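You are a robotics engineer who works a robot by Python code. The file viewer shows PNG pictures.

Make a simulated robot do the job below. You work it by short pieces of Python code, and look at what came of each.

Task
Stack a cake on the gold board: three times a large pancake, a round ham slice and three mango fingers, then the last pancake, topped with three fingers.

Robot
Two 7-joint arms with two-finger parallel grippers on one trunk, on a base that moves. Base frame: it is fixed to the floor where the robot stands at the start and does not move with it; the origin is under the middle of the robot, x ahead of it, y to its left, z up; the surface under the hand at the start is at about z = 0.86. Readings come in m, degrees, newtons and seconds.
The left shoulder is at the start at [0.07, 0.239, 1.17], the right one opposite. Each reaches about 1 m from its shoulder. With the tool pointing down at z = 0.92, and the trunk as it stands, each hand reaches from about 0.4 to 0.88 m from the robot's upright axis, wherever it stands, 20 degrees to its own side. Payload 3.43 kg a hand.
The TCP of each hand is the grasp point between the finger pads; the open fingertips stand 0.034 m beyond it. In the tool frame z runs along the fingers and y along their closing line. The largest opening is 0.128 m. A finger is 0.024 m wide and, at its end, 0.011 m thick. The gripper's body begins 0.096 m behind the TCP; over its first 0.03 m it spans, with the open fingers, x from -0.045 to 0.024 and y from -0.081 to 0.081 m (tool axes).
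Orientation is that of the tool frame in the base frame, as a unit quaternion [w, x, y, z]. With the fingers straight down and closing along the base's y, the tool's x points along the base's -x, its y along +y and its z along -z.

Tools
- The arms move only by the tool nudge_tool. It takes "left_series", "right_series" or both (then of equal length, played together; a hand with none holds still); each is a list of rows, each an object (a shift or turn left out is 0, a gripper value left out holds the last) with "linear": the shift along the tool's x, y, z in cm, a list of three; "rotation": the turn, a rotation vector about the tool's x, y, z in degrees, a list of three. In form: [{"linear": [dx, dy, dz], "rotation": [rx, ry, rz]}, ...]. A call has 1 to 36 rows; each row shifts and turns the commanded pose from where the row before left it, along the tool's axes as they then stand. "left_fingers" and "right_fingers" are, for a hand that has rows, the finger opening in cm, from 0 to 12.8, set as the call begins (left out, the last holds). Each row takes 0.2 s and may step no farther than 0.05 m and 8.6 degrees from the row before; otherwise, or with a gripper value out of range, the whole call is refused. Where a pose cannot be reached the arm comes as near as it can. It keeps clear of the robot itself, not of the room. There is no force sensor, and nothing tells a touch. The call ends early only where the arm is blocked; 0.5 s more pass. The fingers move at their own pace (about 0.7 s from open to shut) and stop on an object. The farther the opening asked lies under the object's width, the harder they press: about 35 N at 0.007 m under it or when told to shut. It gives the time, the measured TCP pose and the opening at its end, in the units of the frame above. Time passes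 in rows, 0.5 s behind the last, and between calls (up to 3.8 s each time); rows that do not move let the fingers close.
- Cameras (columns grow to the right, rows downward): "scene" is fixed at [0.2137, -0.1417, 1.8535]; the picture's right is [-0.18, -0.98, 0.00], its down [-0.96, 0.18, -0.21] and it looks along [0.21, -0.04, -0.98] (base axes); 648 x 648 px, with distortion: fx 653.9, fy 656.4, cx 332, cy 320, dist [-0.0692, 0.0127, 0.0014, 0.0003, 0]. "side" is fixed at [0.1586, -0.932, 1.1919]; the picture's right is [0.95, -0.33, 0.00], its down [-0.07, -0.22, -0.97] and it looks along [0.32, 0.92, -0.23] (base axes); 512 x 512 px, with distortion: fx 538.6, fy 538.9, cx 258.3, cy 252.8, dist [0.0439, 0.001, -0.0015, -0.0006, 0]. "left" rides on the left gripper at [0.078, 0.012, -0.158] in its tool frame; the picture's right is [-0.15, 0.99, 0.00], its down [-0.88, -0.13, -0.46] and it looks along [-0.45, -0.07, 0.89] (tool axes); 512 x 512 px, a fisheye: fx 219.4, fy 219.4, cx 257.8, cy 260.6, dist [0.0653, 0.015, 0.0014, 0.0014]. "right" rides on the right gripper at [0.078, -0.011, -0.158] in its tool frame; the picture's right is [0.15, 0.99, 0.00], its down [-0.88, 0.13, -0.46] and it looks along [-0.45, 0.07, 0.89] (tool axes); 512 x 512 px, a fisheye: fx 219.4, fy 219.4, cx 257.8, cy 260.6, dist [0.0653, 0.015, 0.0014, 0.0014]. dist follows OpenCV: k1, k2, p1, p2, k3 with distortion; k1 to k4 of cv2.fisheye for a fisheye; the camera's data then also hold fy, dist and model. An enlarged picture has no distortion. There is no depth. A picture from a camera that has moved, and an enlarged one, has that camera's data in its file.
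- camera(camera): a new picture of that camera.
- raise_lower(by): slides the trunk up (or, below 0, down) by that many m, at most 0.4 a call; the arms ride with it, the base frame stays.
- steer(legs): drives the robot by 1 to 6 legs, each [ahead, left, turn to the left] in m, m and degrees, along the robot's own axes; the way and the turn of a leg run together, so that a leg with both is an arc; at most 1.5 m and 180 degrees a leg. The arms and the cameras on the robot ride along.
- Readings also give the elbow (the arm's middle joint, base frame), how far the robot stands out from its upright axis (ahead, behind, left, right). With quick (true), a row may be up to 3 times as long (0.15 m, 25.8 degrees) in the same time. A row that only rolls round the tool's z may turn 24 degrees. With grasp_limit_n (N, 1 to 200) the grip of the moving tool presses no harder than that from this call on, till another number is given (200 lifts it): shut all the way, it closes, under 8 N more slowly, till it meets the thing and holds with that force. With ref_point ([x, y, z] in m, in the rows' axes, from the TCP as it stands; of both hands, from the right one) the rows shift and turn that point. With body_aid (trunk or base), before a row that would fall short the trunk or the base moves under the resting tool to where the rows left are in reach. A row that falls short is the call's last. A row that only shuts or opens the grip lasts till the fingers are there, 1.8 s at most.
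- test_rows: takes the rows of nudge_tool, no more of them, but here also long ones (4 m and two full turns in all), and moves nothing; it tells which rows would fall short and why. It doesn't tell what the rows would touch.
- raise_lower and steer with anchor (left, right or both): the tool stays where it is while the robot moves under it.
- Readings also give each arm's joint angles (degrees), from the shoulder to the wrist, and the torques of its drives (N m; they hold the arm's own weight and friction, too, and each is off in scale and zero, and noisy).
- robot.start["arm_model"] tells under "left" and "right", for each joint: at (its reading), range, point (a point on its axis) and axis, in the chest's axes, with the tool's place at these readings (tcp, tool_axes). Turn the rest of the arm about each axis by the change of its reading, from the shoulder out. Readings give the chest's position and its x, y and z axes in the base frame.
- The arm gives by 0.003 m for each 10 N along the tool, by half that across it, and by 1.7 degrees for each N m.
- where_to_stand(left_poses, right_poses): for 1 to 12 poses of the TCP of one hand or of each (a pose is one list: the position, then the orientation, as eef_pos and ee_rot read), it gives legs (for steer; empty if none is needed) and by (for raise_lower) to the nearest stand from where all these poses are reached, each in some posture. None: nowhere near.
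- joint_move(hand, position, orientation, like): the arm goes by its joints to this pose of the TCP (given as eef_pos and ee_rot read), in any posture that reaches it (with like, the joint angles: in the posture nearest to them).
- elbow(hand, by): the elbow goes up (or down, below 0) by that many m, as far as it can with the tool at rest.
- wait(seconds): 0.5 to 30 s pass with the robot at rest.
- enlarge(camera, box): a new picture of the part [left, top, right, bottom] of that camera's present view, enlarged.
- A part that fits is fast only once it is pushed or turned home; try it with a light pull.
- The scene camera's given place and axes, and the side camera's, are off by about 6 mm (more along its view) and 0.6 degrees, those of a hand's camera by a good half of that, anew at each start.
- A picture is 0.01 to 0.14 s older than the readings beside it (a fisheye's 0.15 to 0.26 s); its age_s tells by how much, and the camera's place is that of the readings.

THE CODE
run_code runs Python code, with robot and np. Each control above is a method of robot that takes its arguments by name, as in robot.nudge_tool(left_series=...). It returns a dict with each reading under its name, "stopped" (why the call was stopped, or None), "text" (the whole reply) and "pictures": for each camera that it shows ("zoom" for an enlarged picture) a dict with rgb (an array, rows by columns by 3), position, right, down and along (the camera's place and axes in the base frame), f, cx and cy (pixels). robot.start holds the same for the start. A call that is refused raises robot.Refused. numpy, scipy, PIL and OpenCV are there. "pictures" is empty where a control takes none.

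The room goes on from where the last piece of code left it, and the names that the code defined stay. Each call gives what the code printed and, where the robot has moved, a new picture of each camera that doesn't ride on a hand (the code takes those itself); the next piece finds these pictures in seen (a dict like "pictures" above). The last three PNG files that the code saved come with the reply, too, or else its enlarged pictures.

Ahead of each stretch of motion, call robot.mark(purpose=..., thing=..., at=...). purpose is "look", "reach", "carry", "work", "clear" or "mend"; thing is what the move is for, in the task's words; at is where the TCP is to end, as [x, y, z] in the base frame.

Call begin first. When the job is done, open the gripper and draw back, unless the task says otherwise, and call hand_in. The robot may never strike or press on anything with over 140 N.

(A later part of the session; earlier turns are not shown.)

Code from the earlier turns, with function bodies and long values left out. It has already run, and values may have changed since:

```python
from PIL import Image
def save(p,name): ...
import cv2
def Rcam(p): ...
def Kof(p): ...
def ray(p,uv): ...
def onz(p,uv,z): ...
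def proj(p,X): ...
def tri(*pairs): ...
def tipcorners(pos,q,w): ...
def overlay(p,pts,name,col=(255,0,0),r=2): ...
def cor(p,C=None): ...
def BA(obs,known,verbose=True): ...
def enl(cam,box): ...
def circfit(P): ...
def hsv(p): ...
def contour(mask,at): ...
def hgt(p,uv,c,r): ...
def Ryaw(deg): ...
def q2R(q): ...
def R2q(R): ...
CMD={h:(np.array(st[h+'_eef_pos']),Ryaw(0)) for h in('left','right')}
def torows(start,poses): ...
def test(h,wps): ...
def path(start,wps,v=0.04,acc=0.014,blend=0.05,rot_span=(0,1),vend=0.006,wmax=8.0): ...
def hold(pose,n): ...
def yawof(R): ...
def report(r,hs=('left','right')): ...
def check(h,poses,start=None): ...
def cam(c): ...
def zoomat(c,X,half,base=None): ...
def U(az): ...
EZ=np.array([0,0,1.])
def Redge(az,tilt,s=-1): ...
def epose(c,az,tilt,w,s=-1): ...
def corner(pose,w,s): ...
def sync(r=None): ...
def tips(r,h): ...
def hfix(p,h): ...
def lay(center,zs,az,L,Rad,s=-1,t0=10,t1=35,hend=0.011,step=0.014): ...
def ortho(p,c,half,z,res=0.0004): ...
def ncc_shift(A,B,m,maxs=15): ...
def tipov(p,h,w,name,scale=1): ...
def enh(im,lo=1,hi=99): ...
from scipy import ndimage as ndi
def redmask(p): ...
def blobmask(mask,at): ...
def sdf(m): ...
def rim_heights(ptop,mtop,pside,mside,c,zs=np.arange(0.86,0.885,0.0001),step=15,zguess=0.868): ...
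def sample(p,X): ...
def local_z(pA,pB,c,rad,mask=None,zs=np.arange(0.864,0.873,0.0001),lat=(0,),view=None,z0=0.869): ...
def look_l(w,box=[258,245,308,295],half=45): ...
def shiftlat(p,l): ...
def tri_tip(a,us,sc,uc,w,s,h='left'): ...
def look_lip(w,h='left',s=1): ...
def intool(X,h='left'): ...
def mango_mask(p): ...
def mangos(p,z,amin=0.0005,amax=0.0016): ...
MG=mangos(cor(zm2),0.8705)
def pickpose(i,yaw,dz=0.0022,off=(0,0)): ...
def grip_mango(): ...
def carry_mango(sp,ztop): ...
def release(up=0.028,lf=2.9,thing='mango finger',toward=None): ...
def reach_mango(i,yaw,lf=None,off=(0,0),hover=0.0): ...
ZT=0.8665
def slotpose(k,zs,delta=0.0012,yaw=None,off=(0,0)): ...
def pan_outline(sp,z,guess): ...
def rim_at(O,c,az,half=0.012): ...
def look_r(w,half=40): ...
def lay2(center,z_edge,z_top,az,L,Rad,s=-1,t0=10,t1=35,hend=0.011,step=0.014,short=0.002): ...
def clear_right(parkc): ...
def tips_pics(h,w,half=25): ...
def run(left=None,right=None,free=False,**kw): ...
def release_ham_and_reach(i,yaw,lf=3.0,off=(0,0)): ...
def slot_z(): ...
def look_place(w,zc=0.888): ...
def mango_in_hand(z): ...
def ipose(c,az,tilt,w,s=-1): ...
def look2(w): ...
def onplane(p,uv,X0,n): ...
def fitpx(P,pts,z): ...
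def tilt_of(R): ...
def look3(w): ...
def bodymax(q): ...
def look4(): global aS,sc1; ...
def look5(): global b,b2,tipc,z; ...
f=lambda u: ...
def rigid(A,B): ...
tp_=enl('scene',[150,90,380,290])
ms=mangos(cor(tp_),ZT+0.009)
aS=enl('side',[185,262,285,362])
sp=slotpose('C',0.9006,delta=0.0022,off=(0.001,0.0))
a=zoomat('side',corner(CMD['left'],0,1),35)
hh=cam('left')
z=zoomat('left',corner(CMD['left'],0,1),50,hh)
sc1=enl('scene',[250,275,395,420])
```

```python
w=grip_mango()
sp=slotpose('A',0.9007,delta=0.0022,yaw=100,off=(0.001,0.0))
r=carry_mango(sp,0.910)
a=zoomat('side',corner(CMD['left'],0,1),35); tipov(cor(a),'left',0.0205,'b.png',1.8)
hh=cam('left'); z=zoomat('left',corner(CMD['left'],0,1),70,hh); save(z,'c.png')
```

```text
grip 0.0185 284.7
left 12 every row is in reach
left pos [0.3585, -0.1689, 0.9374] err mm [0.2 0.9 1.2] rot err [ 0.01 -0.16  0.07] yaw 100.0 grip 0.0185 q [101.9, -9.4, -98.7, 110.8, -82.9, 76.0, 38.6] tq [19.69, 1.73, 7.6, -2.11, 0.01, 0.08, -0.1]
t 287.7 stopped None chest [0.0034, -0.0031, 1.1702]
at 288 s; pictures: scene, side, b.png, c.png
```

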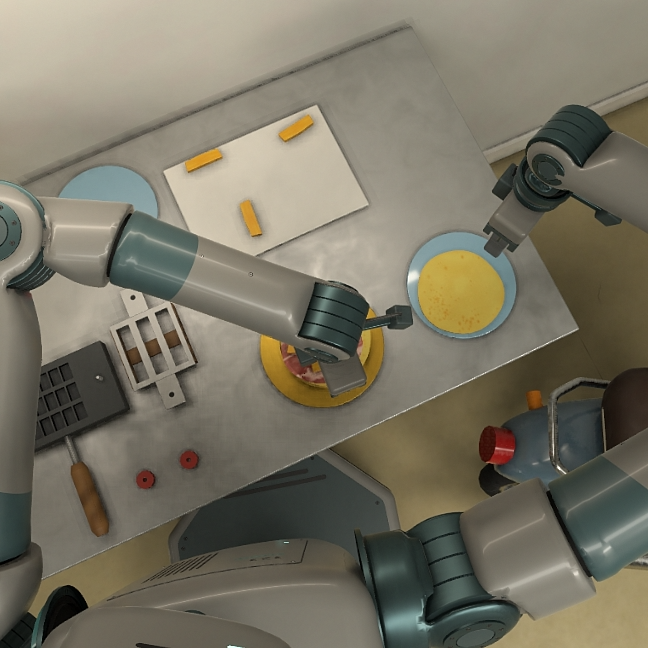

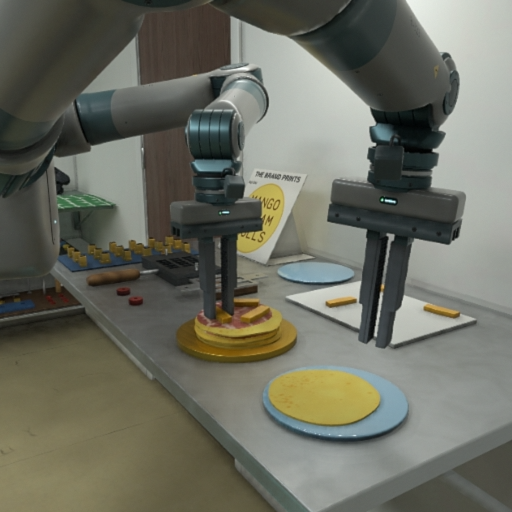

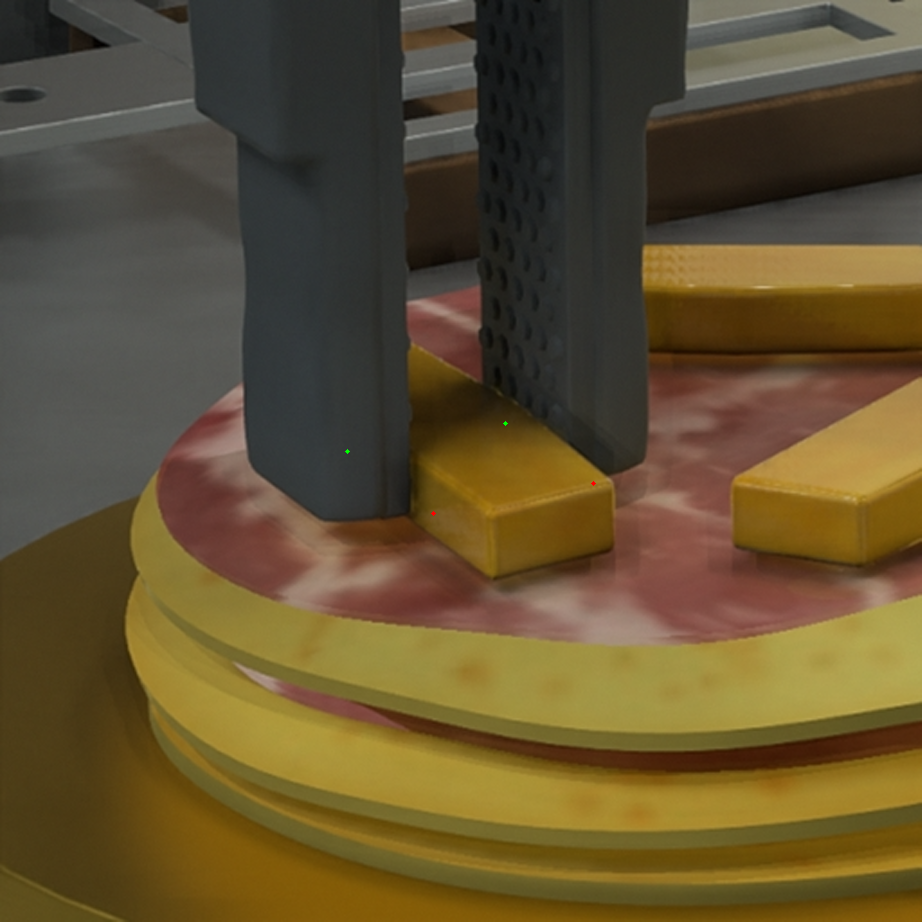

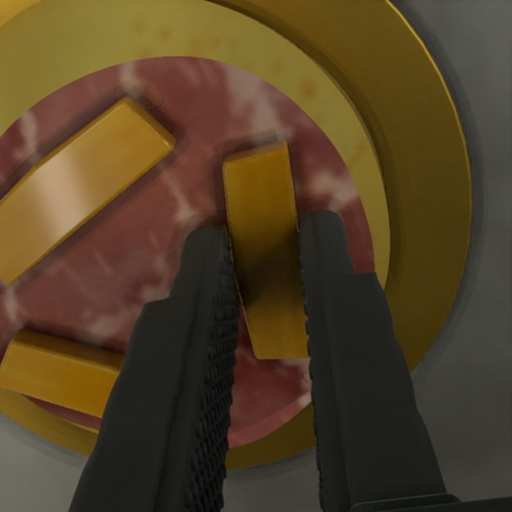

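```python
ps4=zoomat('scene',np.array([0.432,-0.392,0.868]),62); save(ps4,'a.png')
pd4=zoomat('side',np.array([0.432,-0.392,0.868]),80); save(pd4,'b.png')
P4=cor(ps4)
for c_ in((0.432,-0.392),(0.452,-0.418),(0.41,-0.41)):
    print(c_,local_z(P4,cor(pd4),np.array(c_),0.016,lat=(-0.0006,),zs=np.arange(0.865,0.873,0.0001),z0=0.869))
```

```text
(0.432, -0.392) (0.982, 0.869, -0.0006)
(0.452, -0.418) (0.895, 0.8689, -0.0006)
(0.41, -0.41) (0.93, 0.869, -0.0006)
at 288 s; pictures: a.png, b.png
```

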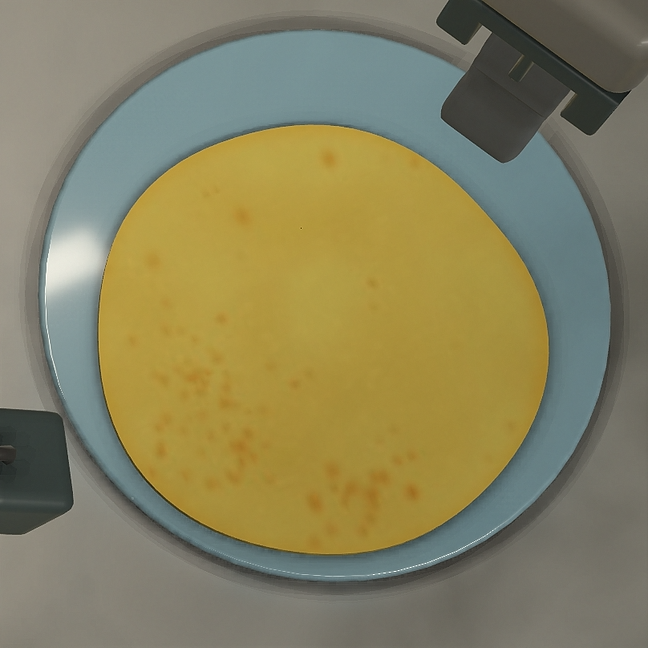

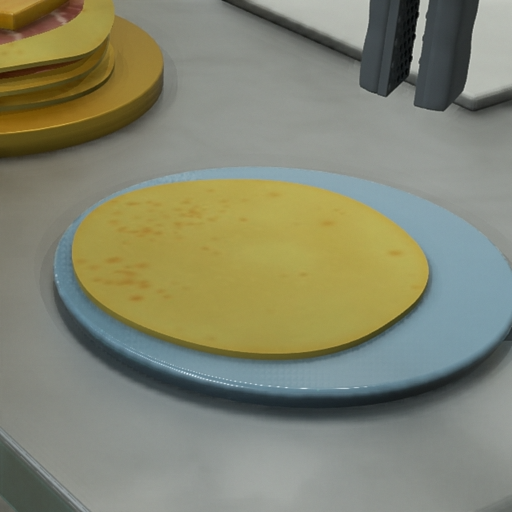

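```python
O4=pan_outline(ps4,0.869,(0.432,-0.392)); pc4,rr4,res=circfit(O4[:,:2]); print(pc4,rr4,res)
for a_ in(-50,-35,-20,-5,10,160,130): print(a_,round(rim_at(O4,pc4,a_),4),end=' | ')
az=-20; d=U(az); rim4=rim_at(O4,pc4,az)
v=O4[:,:2]-pc4; k=np.argmax(v@d[:2]); print('apex lateral',v[k]@U(70)[:2], 'centroid',O4[:,:2].mean(0))
ci4=np.r_[pc4,0.8692]+(rim4+0.003-0.032)*d
g=ipose(ci4,az,3.0,0.032); print(corner(g,0.032,-1),corner(g,-0.032,-1))
TR=path(CMD['right'],[g[0]+0.025*EZ,g],v=0.016,acc=0.006,vend=0.0012,blend=0.03,rot_span=(0,0.75))
p,R=CMD['left']; park=(np.array([0.665,0.075,0.965]),Ryaw(104))
TL=hold((p,R),1)+path((p,R),[p+0.045*EZ,park],v=0.04,acc=0.011,vend=0.006,blend=0.03,rot_span=(0.2,1))
n=max(len(TL),len(TR)); print(len(TL),len(TR))
TL2=TL+hold(TL[-1],n-len(TL)); TR2=hold(CMD['right'],n-len(TR))+TR
assert check('left',TL2) and check('right',TR2)
robot.mark(purpose='clear',thing='mango finger',at=list(park[0]))
r=run(left=TL,lf=2.9,grasp_limit_n=8)
robot.mark(purpose='reach',thing='last pancake',at=list(g[0]))
r=run(right=TR,rf=3.2,grasp_limit_n=8)
a,z,s_=look_r(0.032)
```

```text
[ 0.4282 -0.3893] 0.06699498166198677 0.0020179819024055135
-50 0.0659 | -35 0.0668 | -20 0.0672 | -5 0.0669 | 10 0.0669 | 160 0.0662 | 130 0.0683 | apex lateral -0.0020977079981227206 centroid [ 0.4277 -0.3883]
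[ 0.4942 -0.4133  0.8675] [ 0.4641 -0.4024  0.8692]
15 9
left 15 every row is in reach
right 15 every row is in reach
left pos [0.6638, 0.0783, 0.9668] err mm [-1.2  3.3  1.8] rot err [-0.16 -0.02  0.06] yaw 104.0 grip 0.0288 q [99.6, 21.1, -100.1, 84.9, -80.6, 84.0, -13.4] tq [25.72, -2.23, 7.1, -2.65, -0.07, 0.0, -0.04]
t 291.4 stopped None chest [0.0039, -0.0017, 1.1705]
right pos [0.4804, -0.409, 0.904] err mm [-0.4 -0.5  1.7] rot err [-0.01  0.13 -0.04] yaw 70.0 grip 0.0322 q [-49.8, 118.7, 31.7, 118.8, 99.5, -63.9, -24.7] tq [18.1, 8.45, 8.78, -3.0, -0.08, 0.36, -0.17]
t 293.5 stopped None chest [0.0043, -0.002, 1.1714]
at 293 s; pictures: scene, side, a.png, b.png, c.png
```

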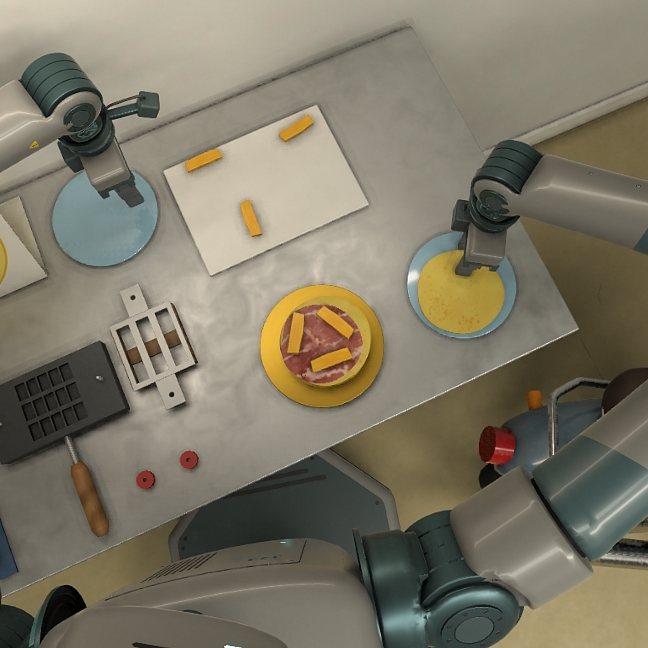

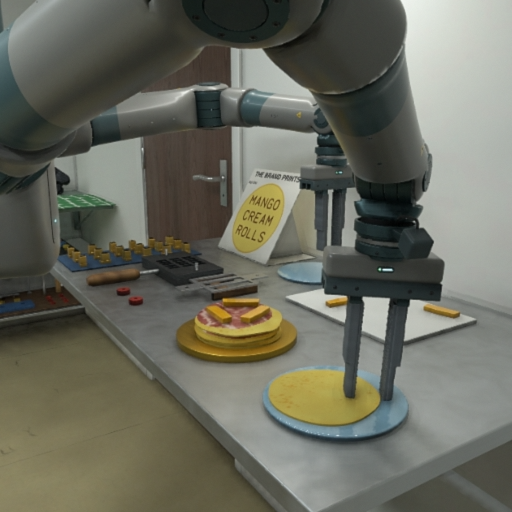

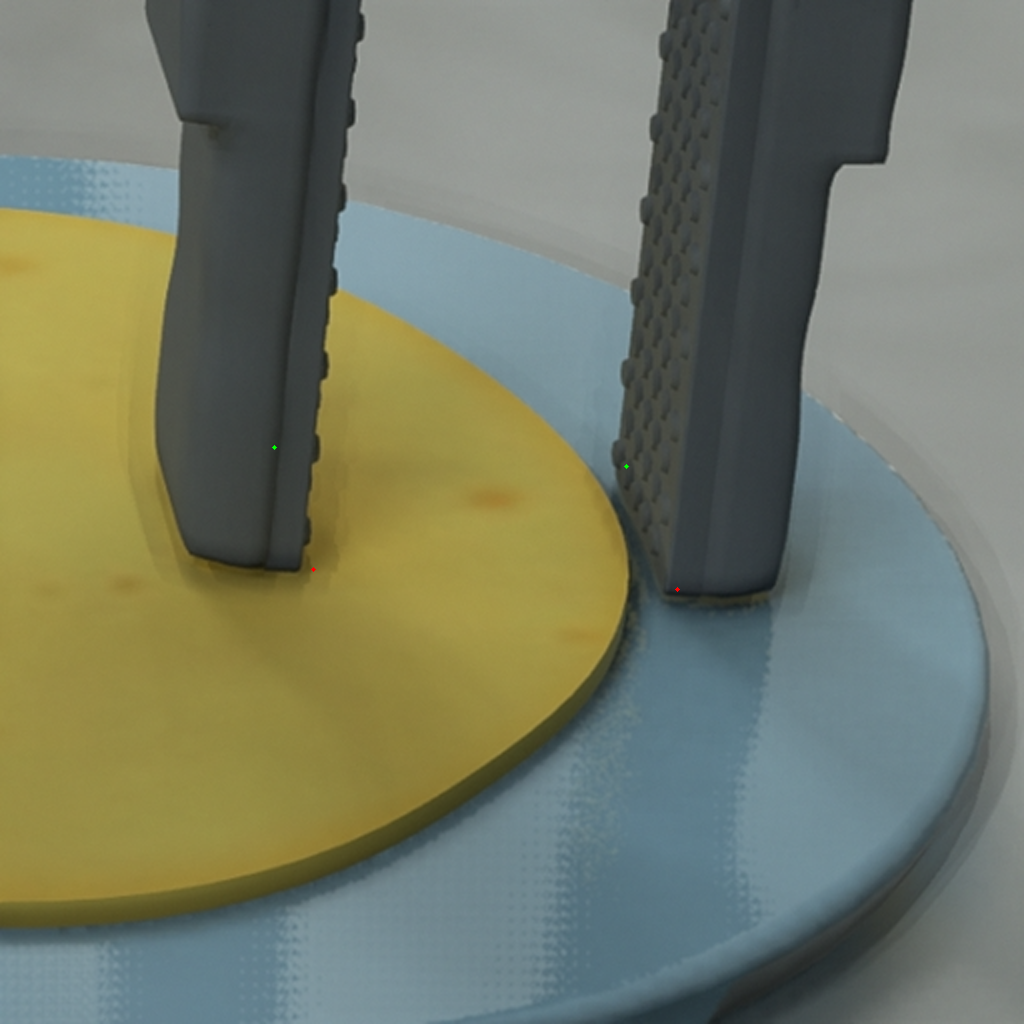

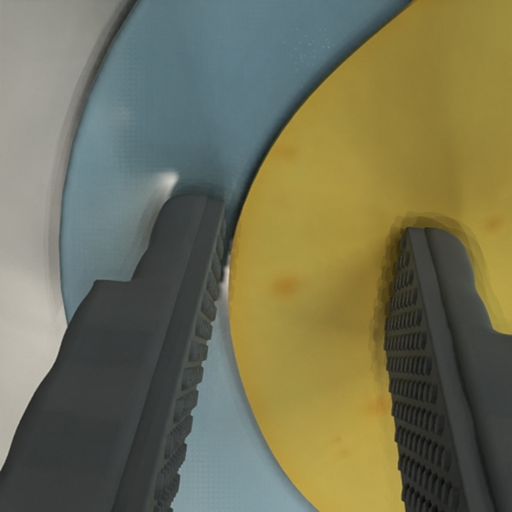

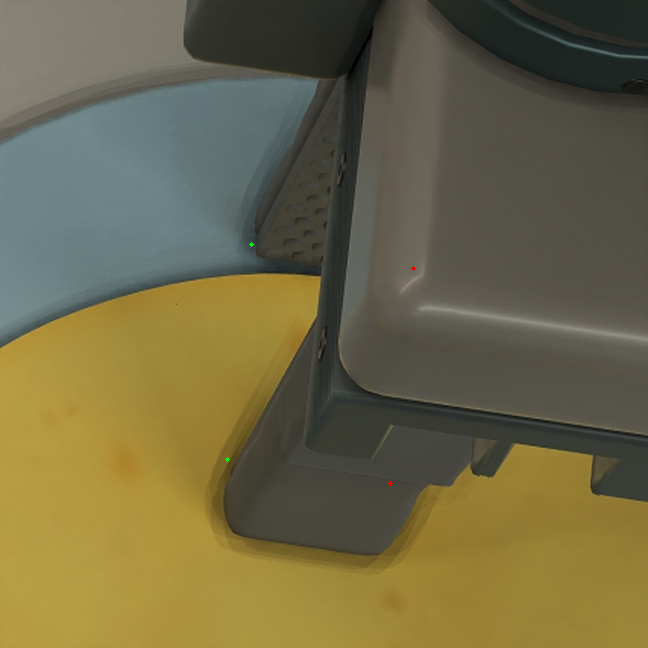

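```python
ci=ci4-0.0005*EZ
S=[ipose(ci,az,2.9,0.031),ipose(ci,az,3.2,0.027),ipose(ci,az,3.6,0.024),ipose(ci,az,3.7,0.023)]
for q,w in zip(S,(0.031,0.027,0.024,0.023)): print(corner(q,w,-1))
for tau in (1.0,-3.5,-9,-13,-14.5):
    S.append(ipose(ci+max(0,-0.008*np.sin(np.radians(tau)))*EZ,az,tau,0.023))
assert check('right',S)
robot.mark(purpose='reach',thing='last pancake',at=list(S[-1][0]))
r=run(right=S,rf=2.3,grasp_limit_n=3)
print(corner(CMD['right'],0.023,-1)); look2(0.023)
```

```text
[ 0.4932 -0.413   0.8671]
[ 0.4895 -0.4116  0.8672]
[ 0.4866 -0.4106  0.8672]
[ 0.4857 -0.4102  0.8672]
right 9 every row is in reach
right pos [0.4654, -0.4041, 0.909] err mm [-1.2 -0.8  2.5] rot err [0.37 0.33 0.17] yaw 70.0 grip 0.0232 q [-44.6, 113.6, 27.7, 133.9, 73.4, -62.5, -4.8] tq [12.96, 8.37, 5.51, -2.18, -0.24, 0.06, -0.06]
t 295.7 stopped None chest [0.0049, -0.0022, 1.1719]
[ 0.485  -0.41    0.8765]
at 296 s; pictures: scene, side, a.png, b.png
```

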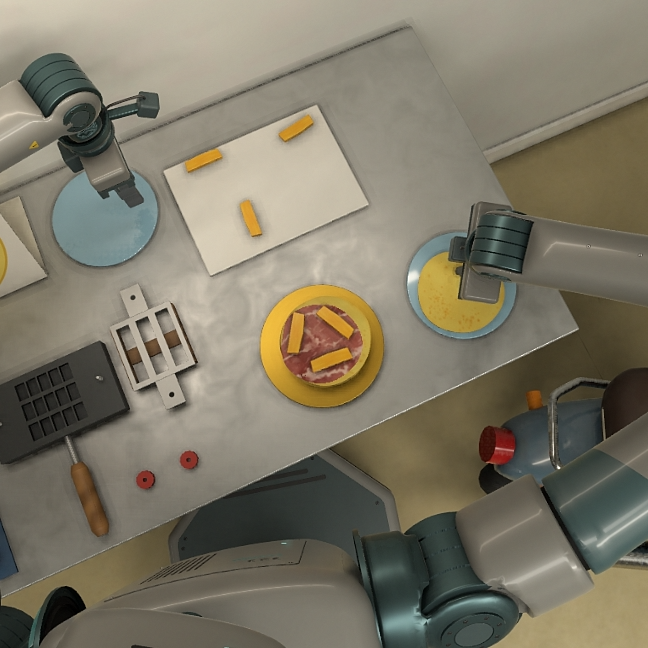

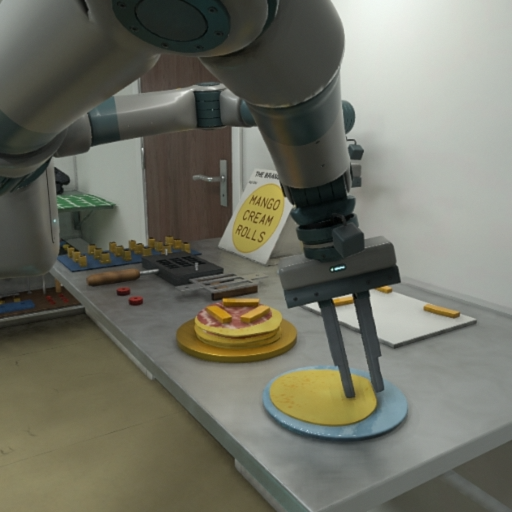

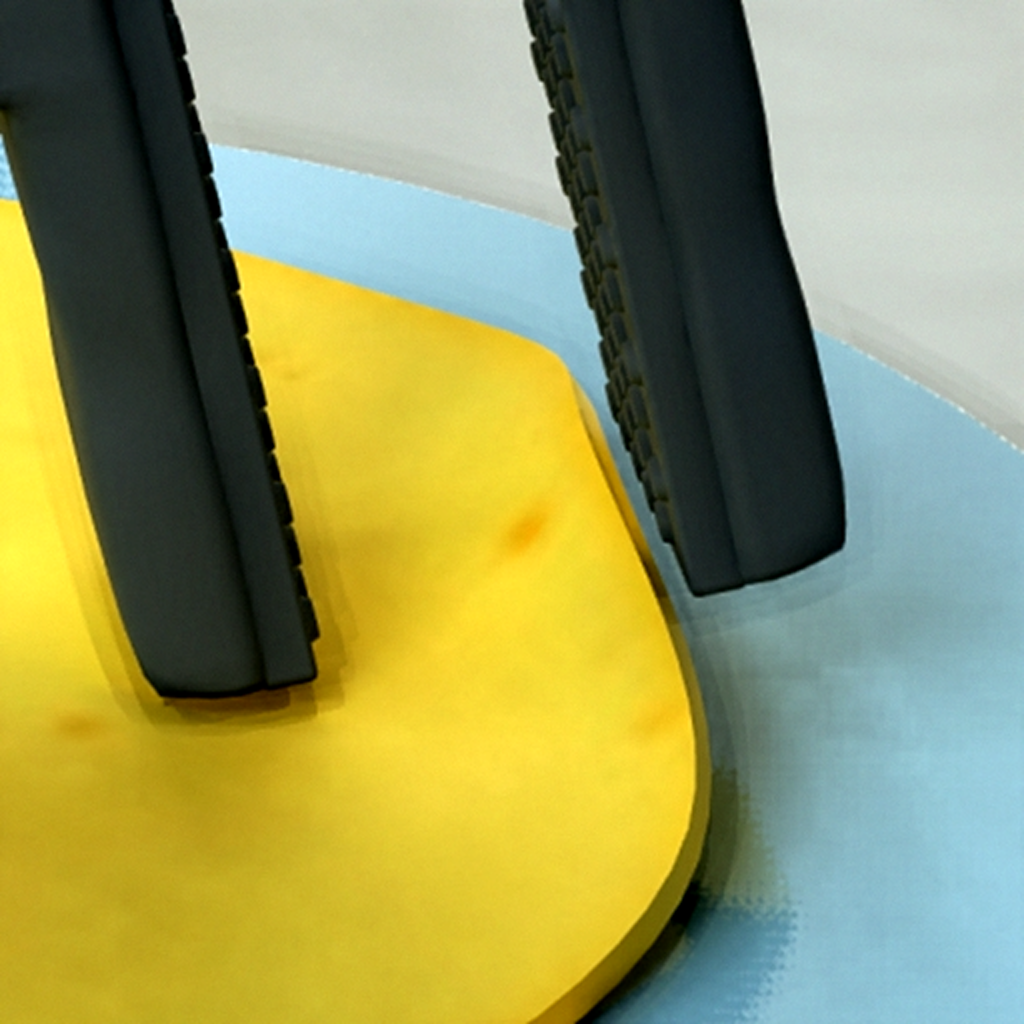

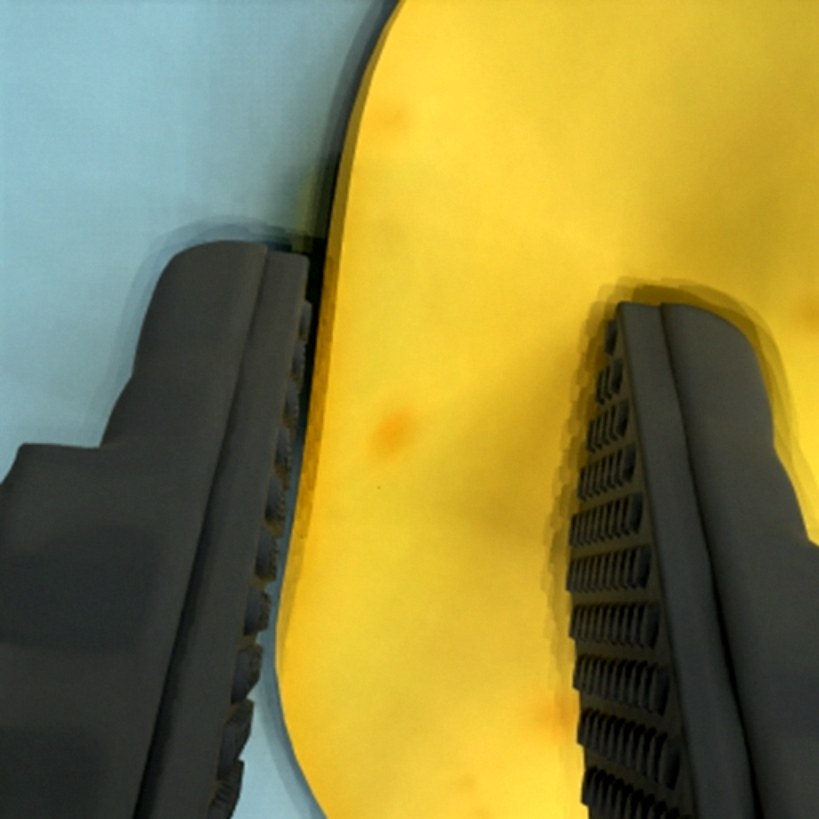

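```python
co=corner(CMD['right'],0.023,-1)
S=[epose(co-k*d+z_*EZ,az,t,0.023) for k,z_,t in((0.002,0.0005,-12.5),(0.0048,0.0015,-7.5),(0.0075,0.0027,-2),(0.0095,0.0038,2.5),(0.0105,0.0045,4.5))]
assert check('right',S)
robot.mark(purpose='reach',thing='last pancake',at=list(S[-1][0]))
r=run(right=S)
look2(0.023)
```

```text
right 5 every row is in reach
right pos [0.4653, -0.4036, 0.916] err mm [-1.6 -0.2  0.2] rot err [ 0.14  0.17 -0.14] yaw 70.0 grip 0.0233 q [-46.8, 118.4, 30.3, 120.5, 102.0, -65.3, -25.0] tq [18.39, 9.7, 9.52, -2.91, -0.03, -0.07, -0.21]
t 297.2 stopped None chest [0.005, -0.0009, 1.1721]
at 297 s; pictures: scene, side, a.png, b.png
```

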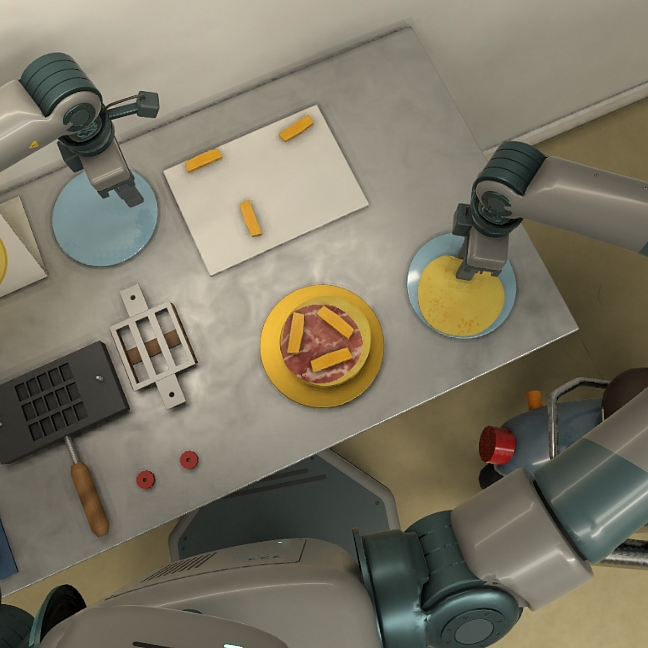

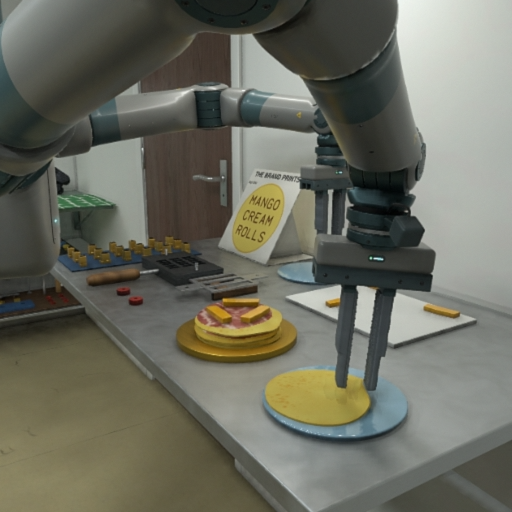

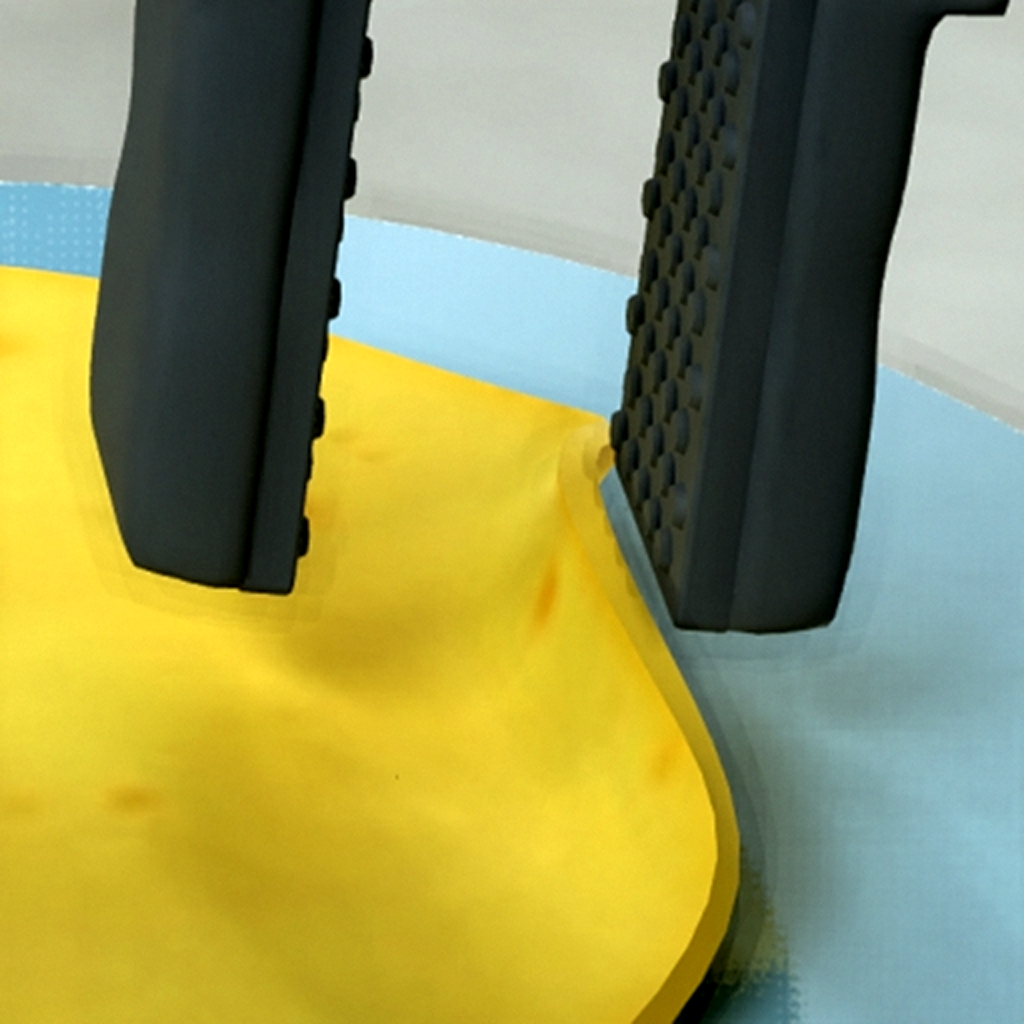

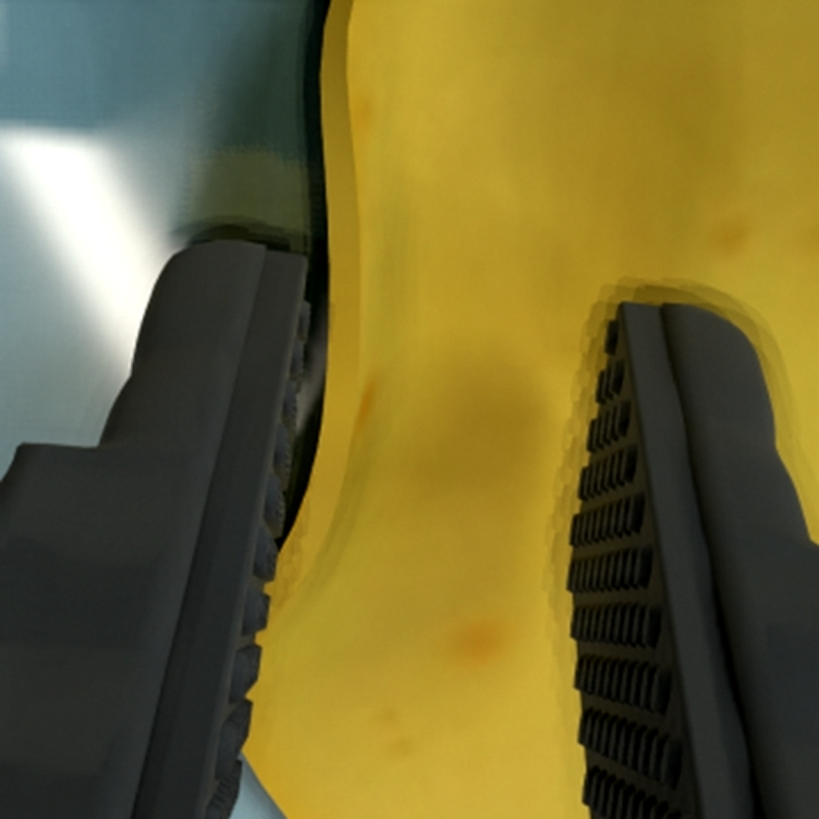

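```python
co=corner(CMD['right'],0.023,-1); print(co)
S=[epose(co-0.0005*d,az,4.5,0.018),epose(co-0.0012*d,az,4.5,0.0135),epose(co-0.0015*d-0.0005*EZ,az,4.5,0.010),epose(co-0.0013*d-0.003*EZ,az,4.5,0.009),epose(co-0.001*d-0.006*EZ,az,4.5,0.009),epose(co-0.001*d-0.008*EZ,az,4.5,0.009)]
robot.mark(purpose='reach',thing='last pancake',at=list(S[-1][0]))
r=run(right=S,rf=0.9,grasp_limit_n=3)
look2(0.009)
```

```text
[ 0.4752 -0.4064  0.881 ]
right pos [0.4702, -0.4055, 0.907] err mm [-2.3 -0.1 -0.2] rot err [-0.02  0.2  -0.13] yaw 70.0 grip 0.0093 q [-48.4, 119.1, 30.1, 119.3, 101.4, -64.0, -25.5] tq [19.45, 7.67, 9.11, -3.19, -0.14, 0.05, -0.05]
t 298.9 stopped None chest [0.0049, -0.0009, 1.1721]
at 299 s; pictures: scene, side, a.png, b.png
```

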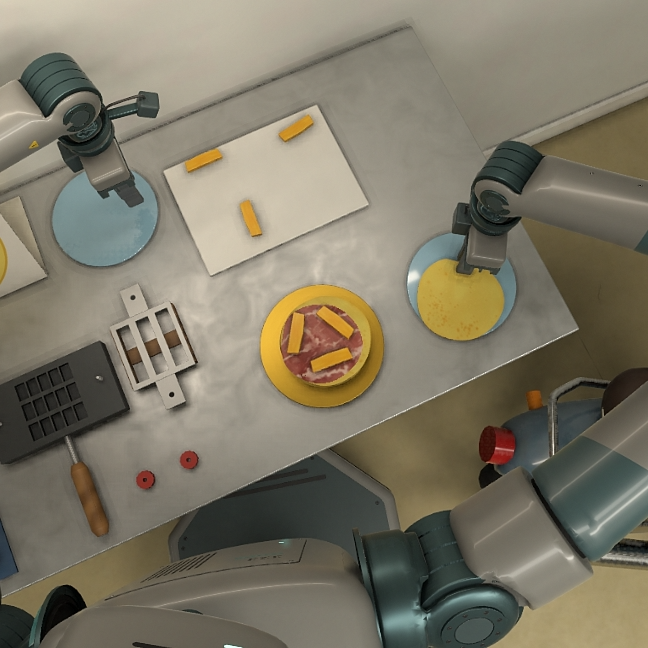

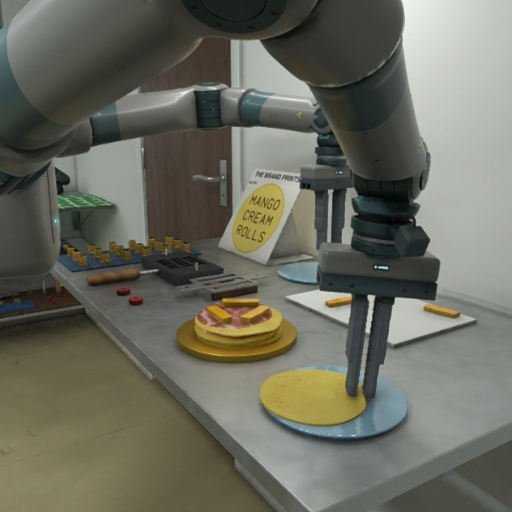

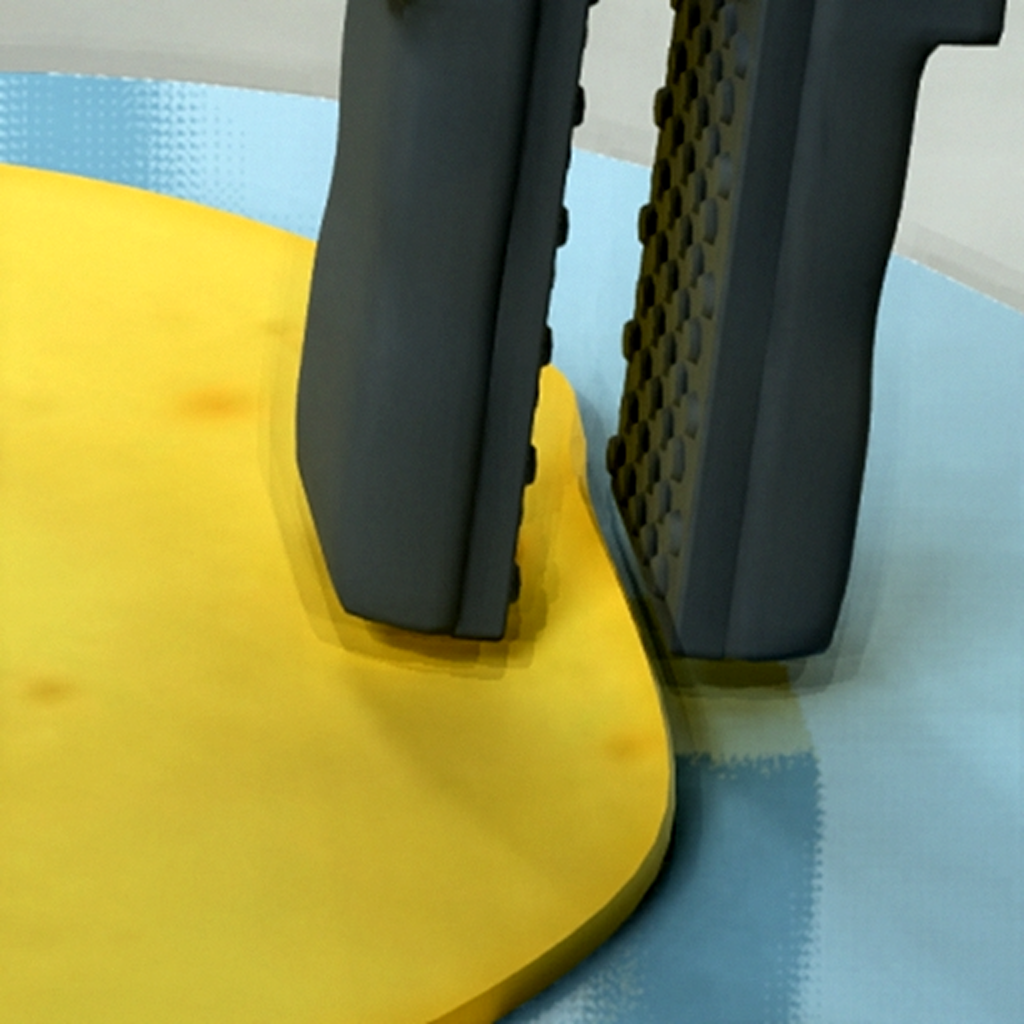

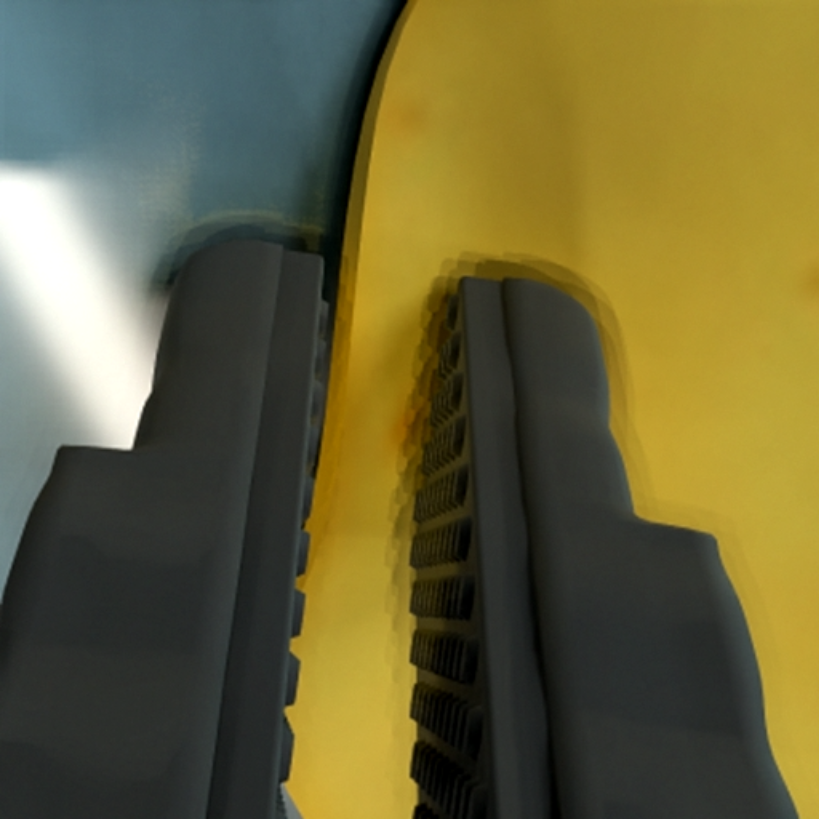

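```python
ps4=zoomat('scene',np.array([0.415,-0.385,0.868]),68); save(ps4,'a.png')
pd4=zoomat('side',np.array([0.36,-0.37,0.866]),45); Image.fromarray(cv2.resize(pd4['rgb'],None,fx=1.6,fy=1.6)).save('b.png')
P4=cor(ps4); O4=pan_outline(ps4,0.869,(0.41,-0.385))
k=(O4[:,:2]-np.array([0.415,-0.385]))@d[:2]<0.02
pcn,rn,res=circfit(O4[k,:2]); print(pcn,rn,res)
Hh=hsv(ps4); m=(Hh[...,0]>90)&(Hh[...,0]<115)&(Hh[...,1]>50)
ys,xs=np.nonzero(ndi.binary_opening(m,iterations=2)); hull=cv2.convexHull(np.c_[xs,ys].astype(np.int32))[:,0]
Xp=onz(P4,hull.astype(float),0.864)[:,:2]; k2=(Xp-np.array([0.438,-0.398]))@d[:2]>-0.045
plc,plr,res=circfit(Xp[k2]); print('plate',plc,plr,res)
for a_ in range(110,221,15): print(a_,round(rim_at(O4,plc,a_)-plr,4),end=' | ')
pd5=zoomat('side',np.array([0.35,-0.32,0.86]),70); sc5=zoomat('scene',np.array([0.35,-0.32,0.86]),70)
for c_ in((0.33,-0.33),(0.36,-0.29),(0.325,-0.38)): print(c_,local_z(cor(sc5),cor(pd5),np.array(c_),0.018,lat=(-0.0006,),zs=np.arange(0.855,0.865,0.0002),z0=0.86))
```

```text
[ 0.4187 -0.3865] 0.06742061380832437 0.002119103518958332
plate [ 0.4373 -0.4026] 0.07812725364476145 0.004228625280427015
110 0.0124 | 125 0.0151 | 140 0.0149 | 155 0.0126 | 170 0.0097 | 185 0.0057 | 200 -0.0007 | 215 -0.0063 | (0.33, -0.33) (0.017, 0.855, -0.0006)
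(0.36, -0.29) (-0.724, 0.865, -0.0006)
(0.325, -0.38) (-0.501, 0.855, -0.0006)
at 299 s; pictures: a.png, b.png
```

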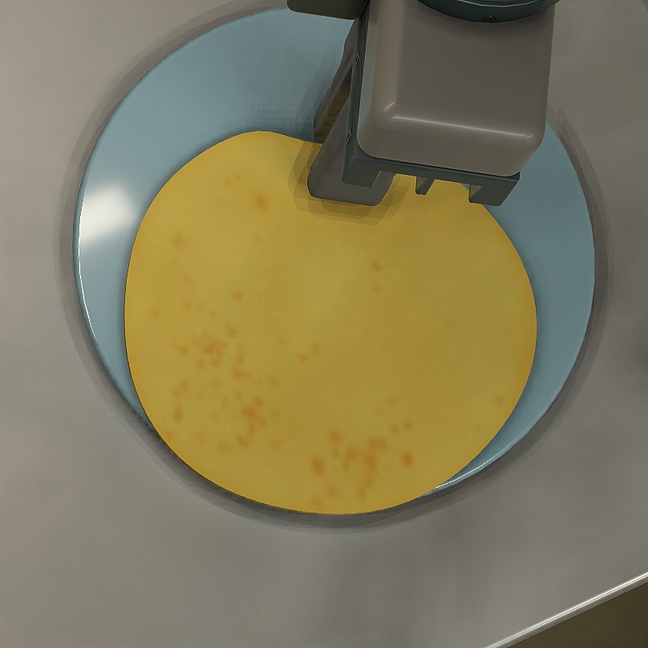

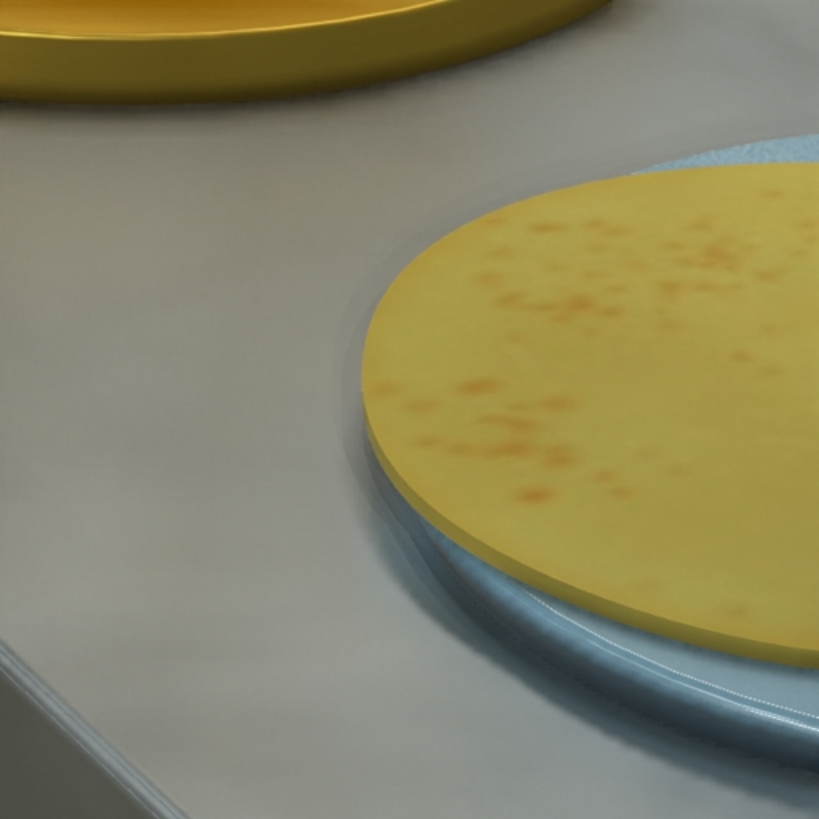

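```python
pl=onz(P4,np.array([(75,245),(84,180),(118,105),(185,41),(290,8),(572,165),(594,280),(580,350),(540,420),(480,472),(86,325),(110,385),(135,420)],float),0.8645)[:,:2]
plc,plr,res=circfit(pl); print('plate',plc,plr,res)
for a_ in range(110,221,15): print(a_,round(rim_at(O4,plc,a_)-plr,4),end=' | ')
e1=enl('scene',[545,300,595,350]); e2=enl('side',[270,462,330,512]); save(e1,'a.png'); save(e2,'b.png')
for azo,s_ in((150,1),(160,1)):
    for tl in(10,):
        q=epose(np.r_[plc,0.8615]+(plr+0.012)*U(azo),azo,tl,0.06,s_); print(azo,q[0])
        T=path(CMD['right'],[CMD['right'][0]+0.04*EZ,q[0]+0.04*EZ,q],v=0.03,acc=0.01); print(check('right',T))
```

```text
plate [ 0.4393 -0.3947] 0.08647433192928952 0.0011850487931264753
110 -0.0031 | 125 0.0014 | 140 0.0031 | 155 0.0028 | 170 0.0019 | 185 0.0003 | 200 -0.0038 | 215 -0.0081 | 150 [ 0.3745 -0.3573  0.9002]
right 9 right hand would fall short: row 7, 8, 9 (row 7: joint 4 at its end (1 is at the shoulder); short by 0.015 m and 1.0 degrees; the last pose is in reach with the trunk moved by 0.1 m; with body_aid the robot looks for a place from which the rows are in reach)
False
160 [ 0.3689 -0.3692  0.9002]
right 9 right hand would fall short: row 7, 8, 9 (row 7: joint 4 at its end (1 is at the shoulder); short by 0.015 m and 1.0 degrees; the last pose is in reach with the trunk moved by 0.1 m; with body_aid the robot looks for a place from which the rows are in reach)
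False
at 299 s; pictures: scene, side, a.png, b.png
```

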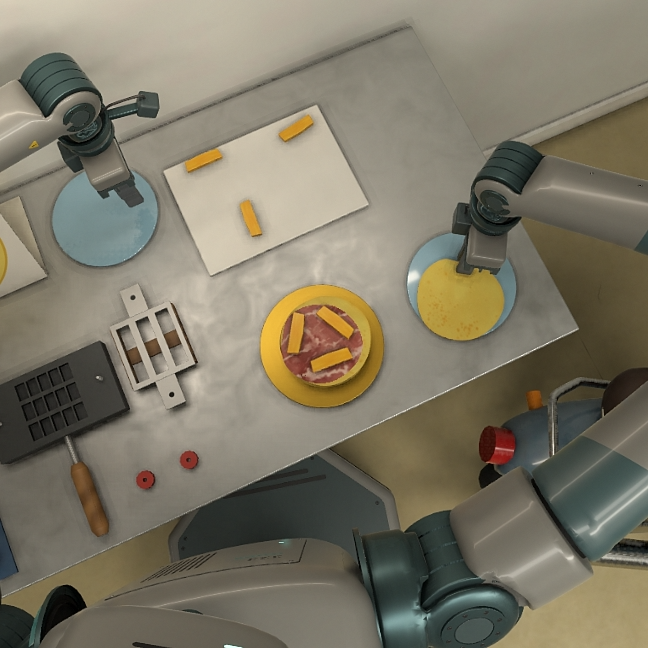

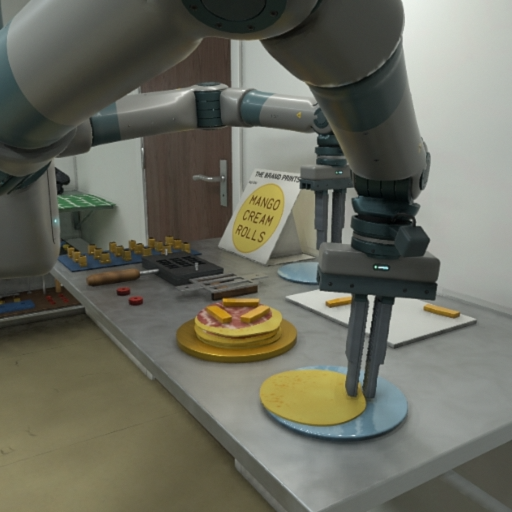

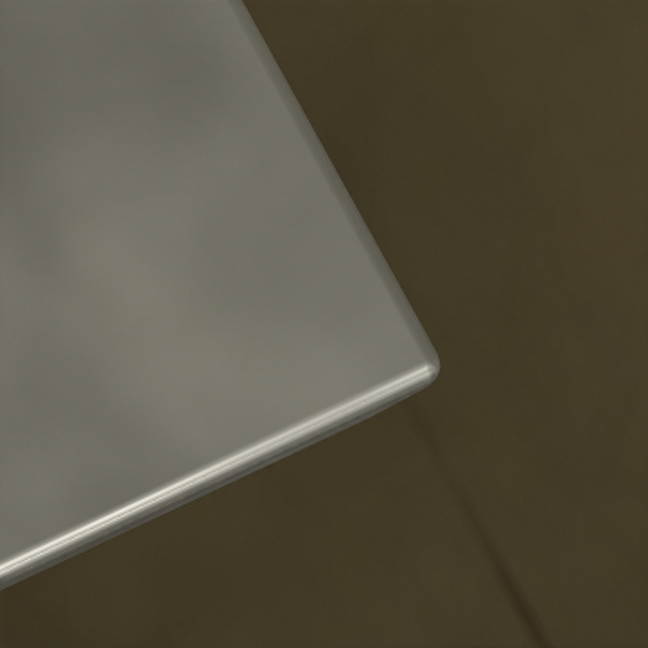

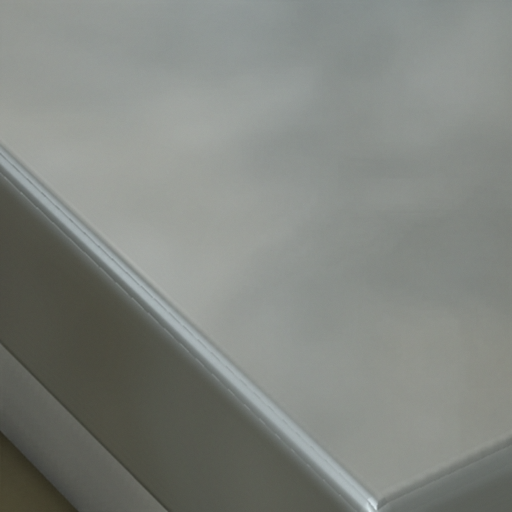

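```python
print(tri((shiftlat(cor(e2),-0.0003),(376,497)),(cor(e1),(425,362))))
azp=152; dp=U(azp)
q=epose(np.r_[plc,0.8615]+(plr+0.012)*dp,azp,10,0.06,1); print(q[0])
rp=epose([0.60,-0.50,0.97],az,4.5,0.009)
TRr=path(CMD['right'],[CMD['right'][0]+0.02*d+0.02*EZ,rp],v=0.04,acc=0.012); print(check('right',TRr))
TLl=path(CMD['left'],[np.array([0.52,-0.12,0.99]),q[0]+0.06*EZ,q],v=0.045,acc=0.012,blend=0.08); print(check('left',TLl))
```

```text
(array([ 0.3382, -0.5608,  0.8572]), [0.0001, 0.0001])
[ 0.3732 -0.3596  0.9002]
right 8 every row is in reach
True
left 17 left hand would fall short: row 13, 14, 15 (row 13: joint 2 at its end (1 is at the shoulder); short by 0.015 m and 1.0 degrees; no clear posture reaches the last pose from here; it does with the base -0.071 m ahead and -0.071 to the left; it does with the tool turned by [-13.0, 7.0, -3.0] degrees about the base axes; with body_aid the robot looks for a place from which the rows are in reach)
False
at 299 s; pictures: scene, side
```

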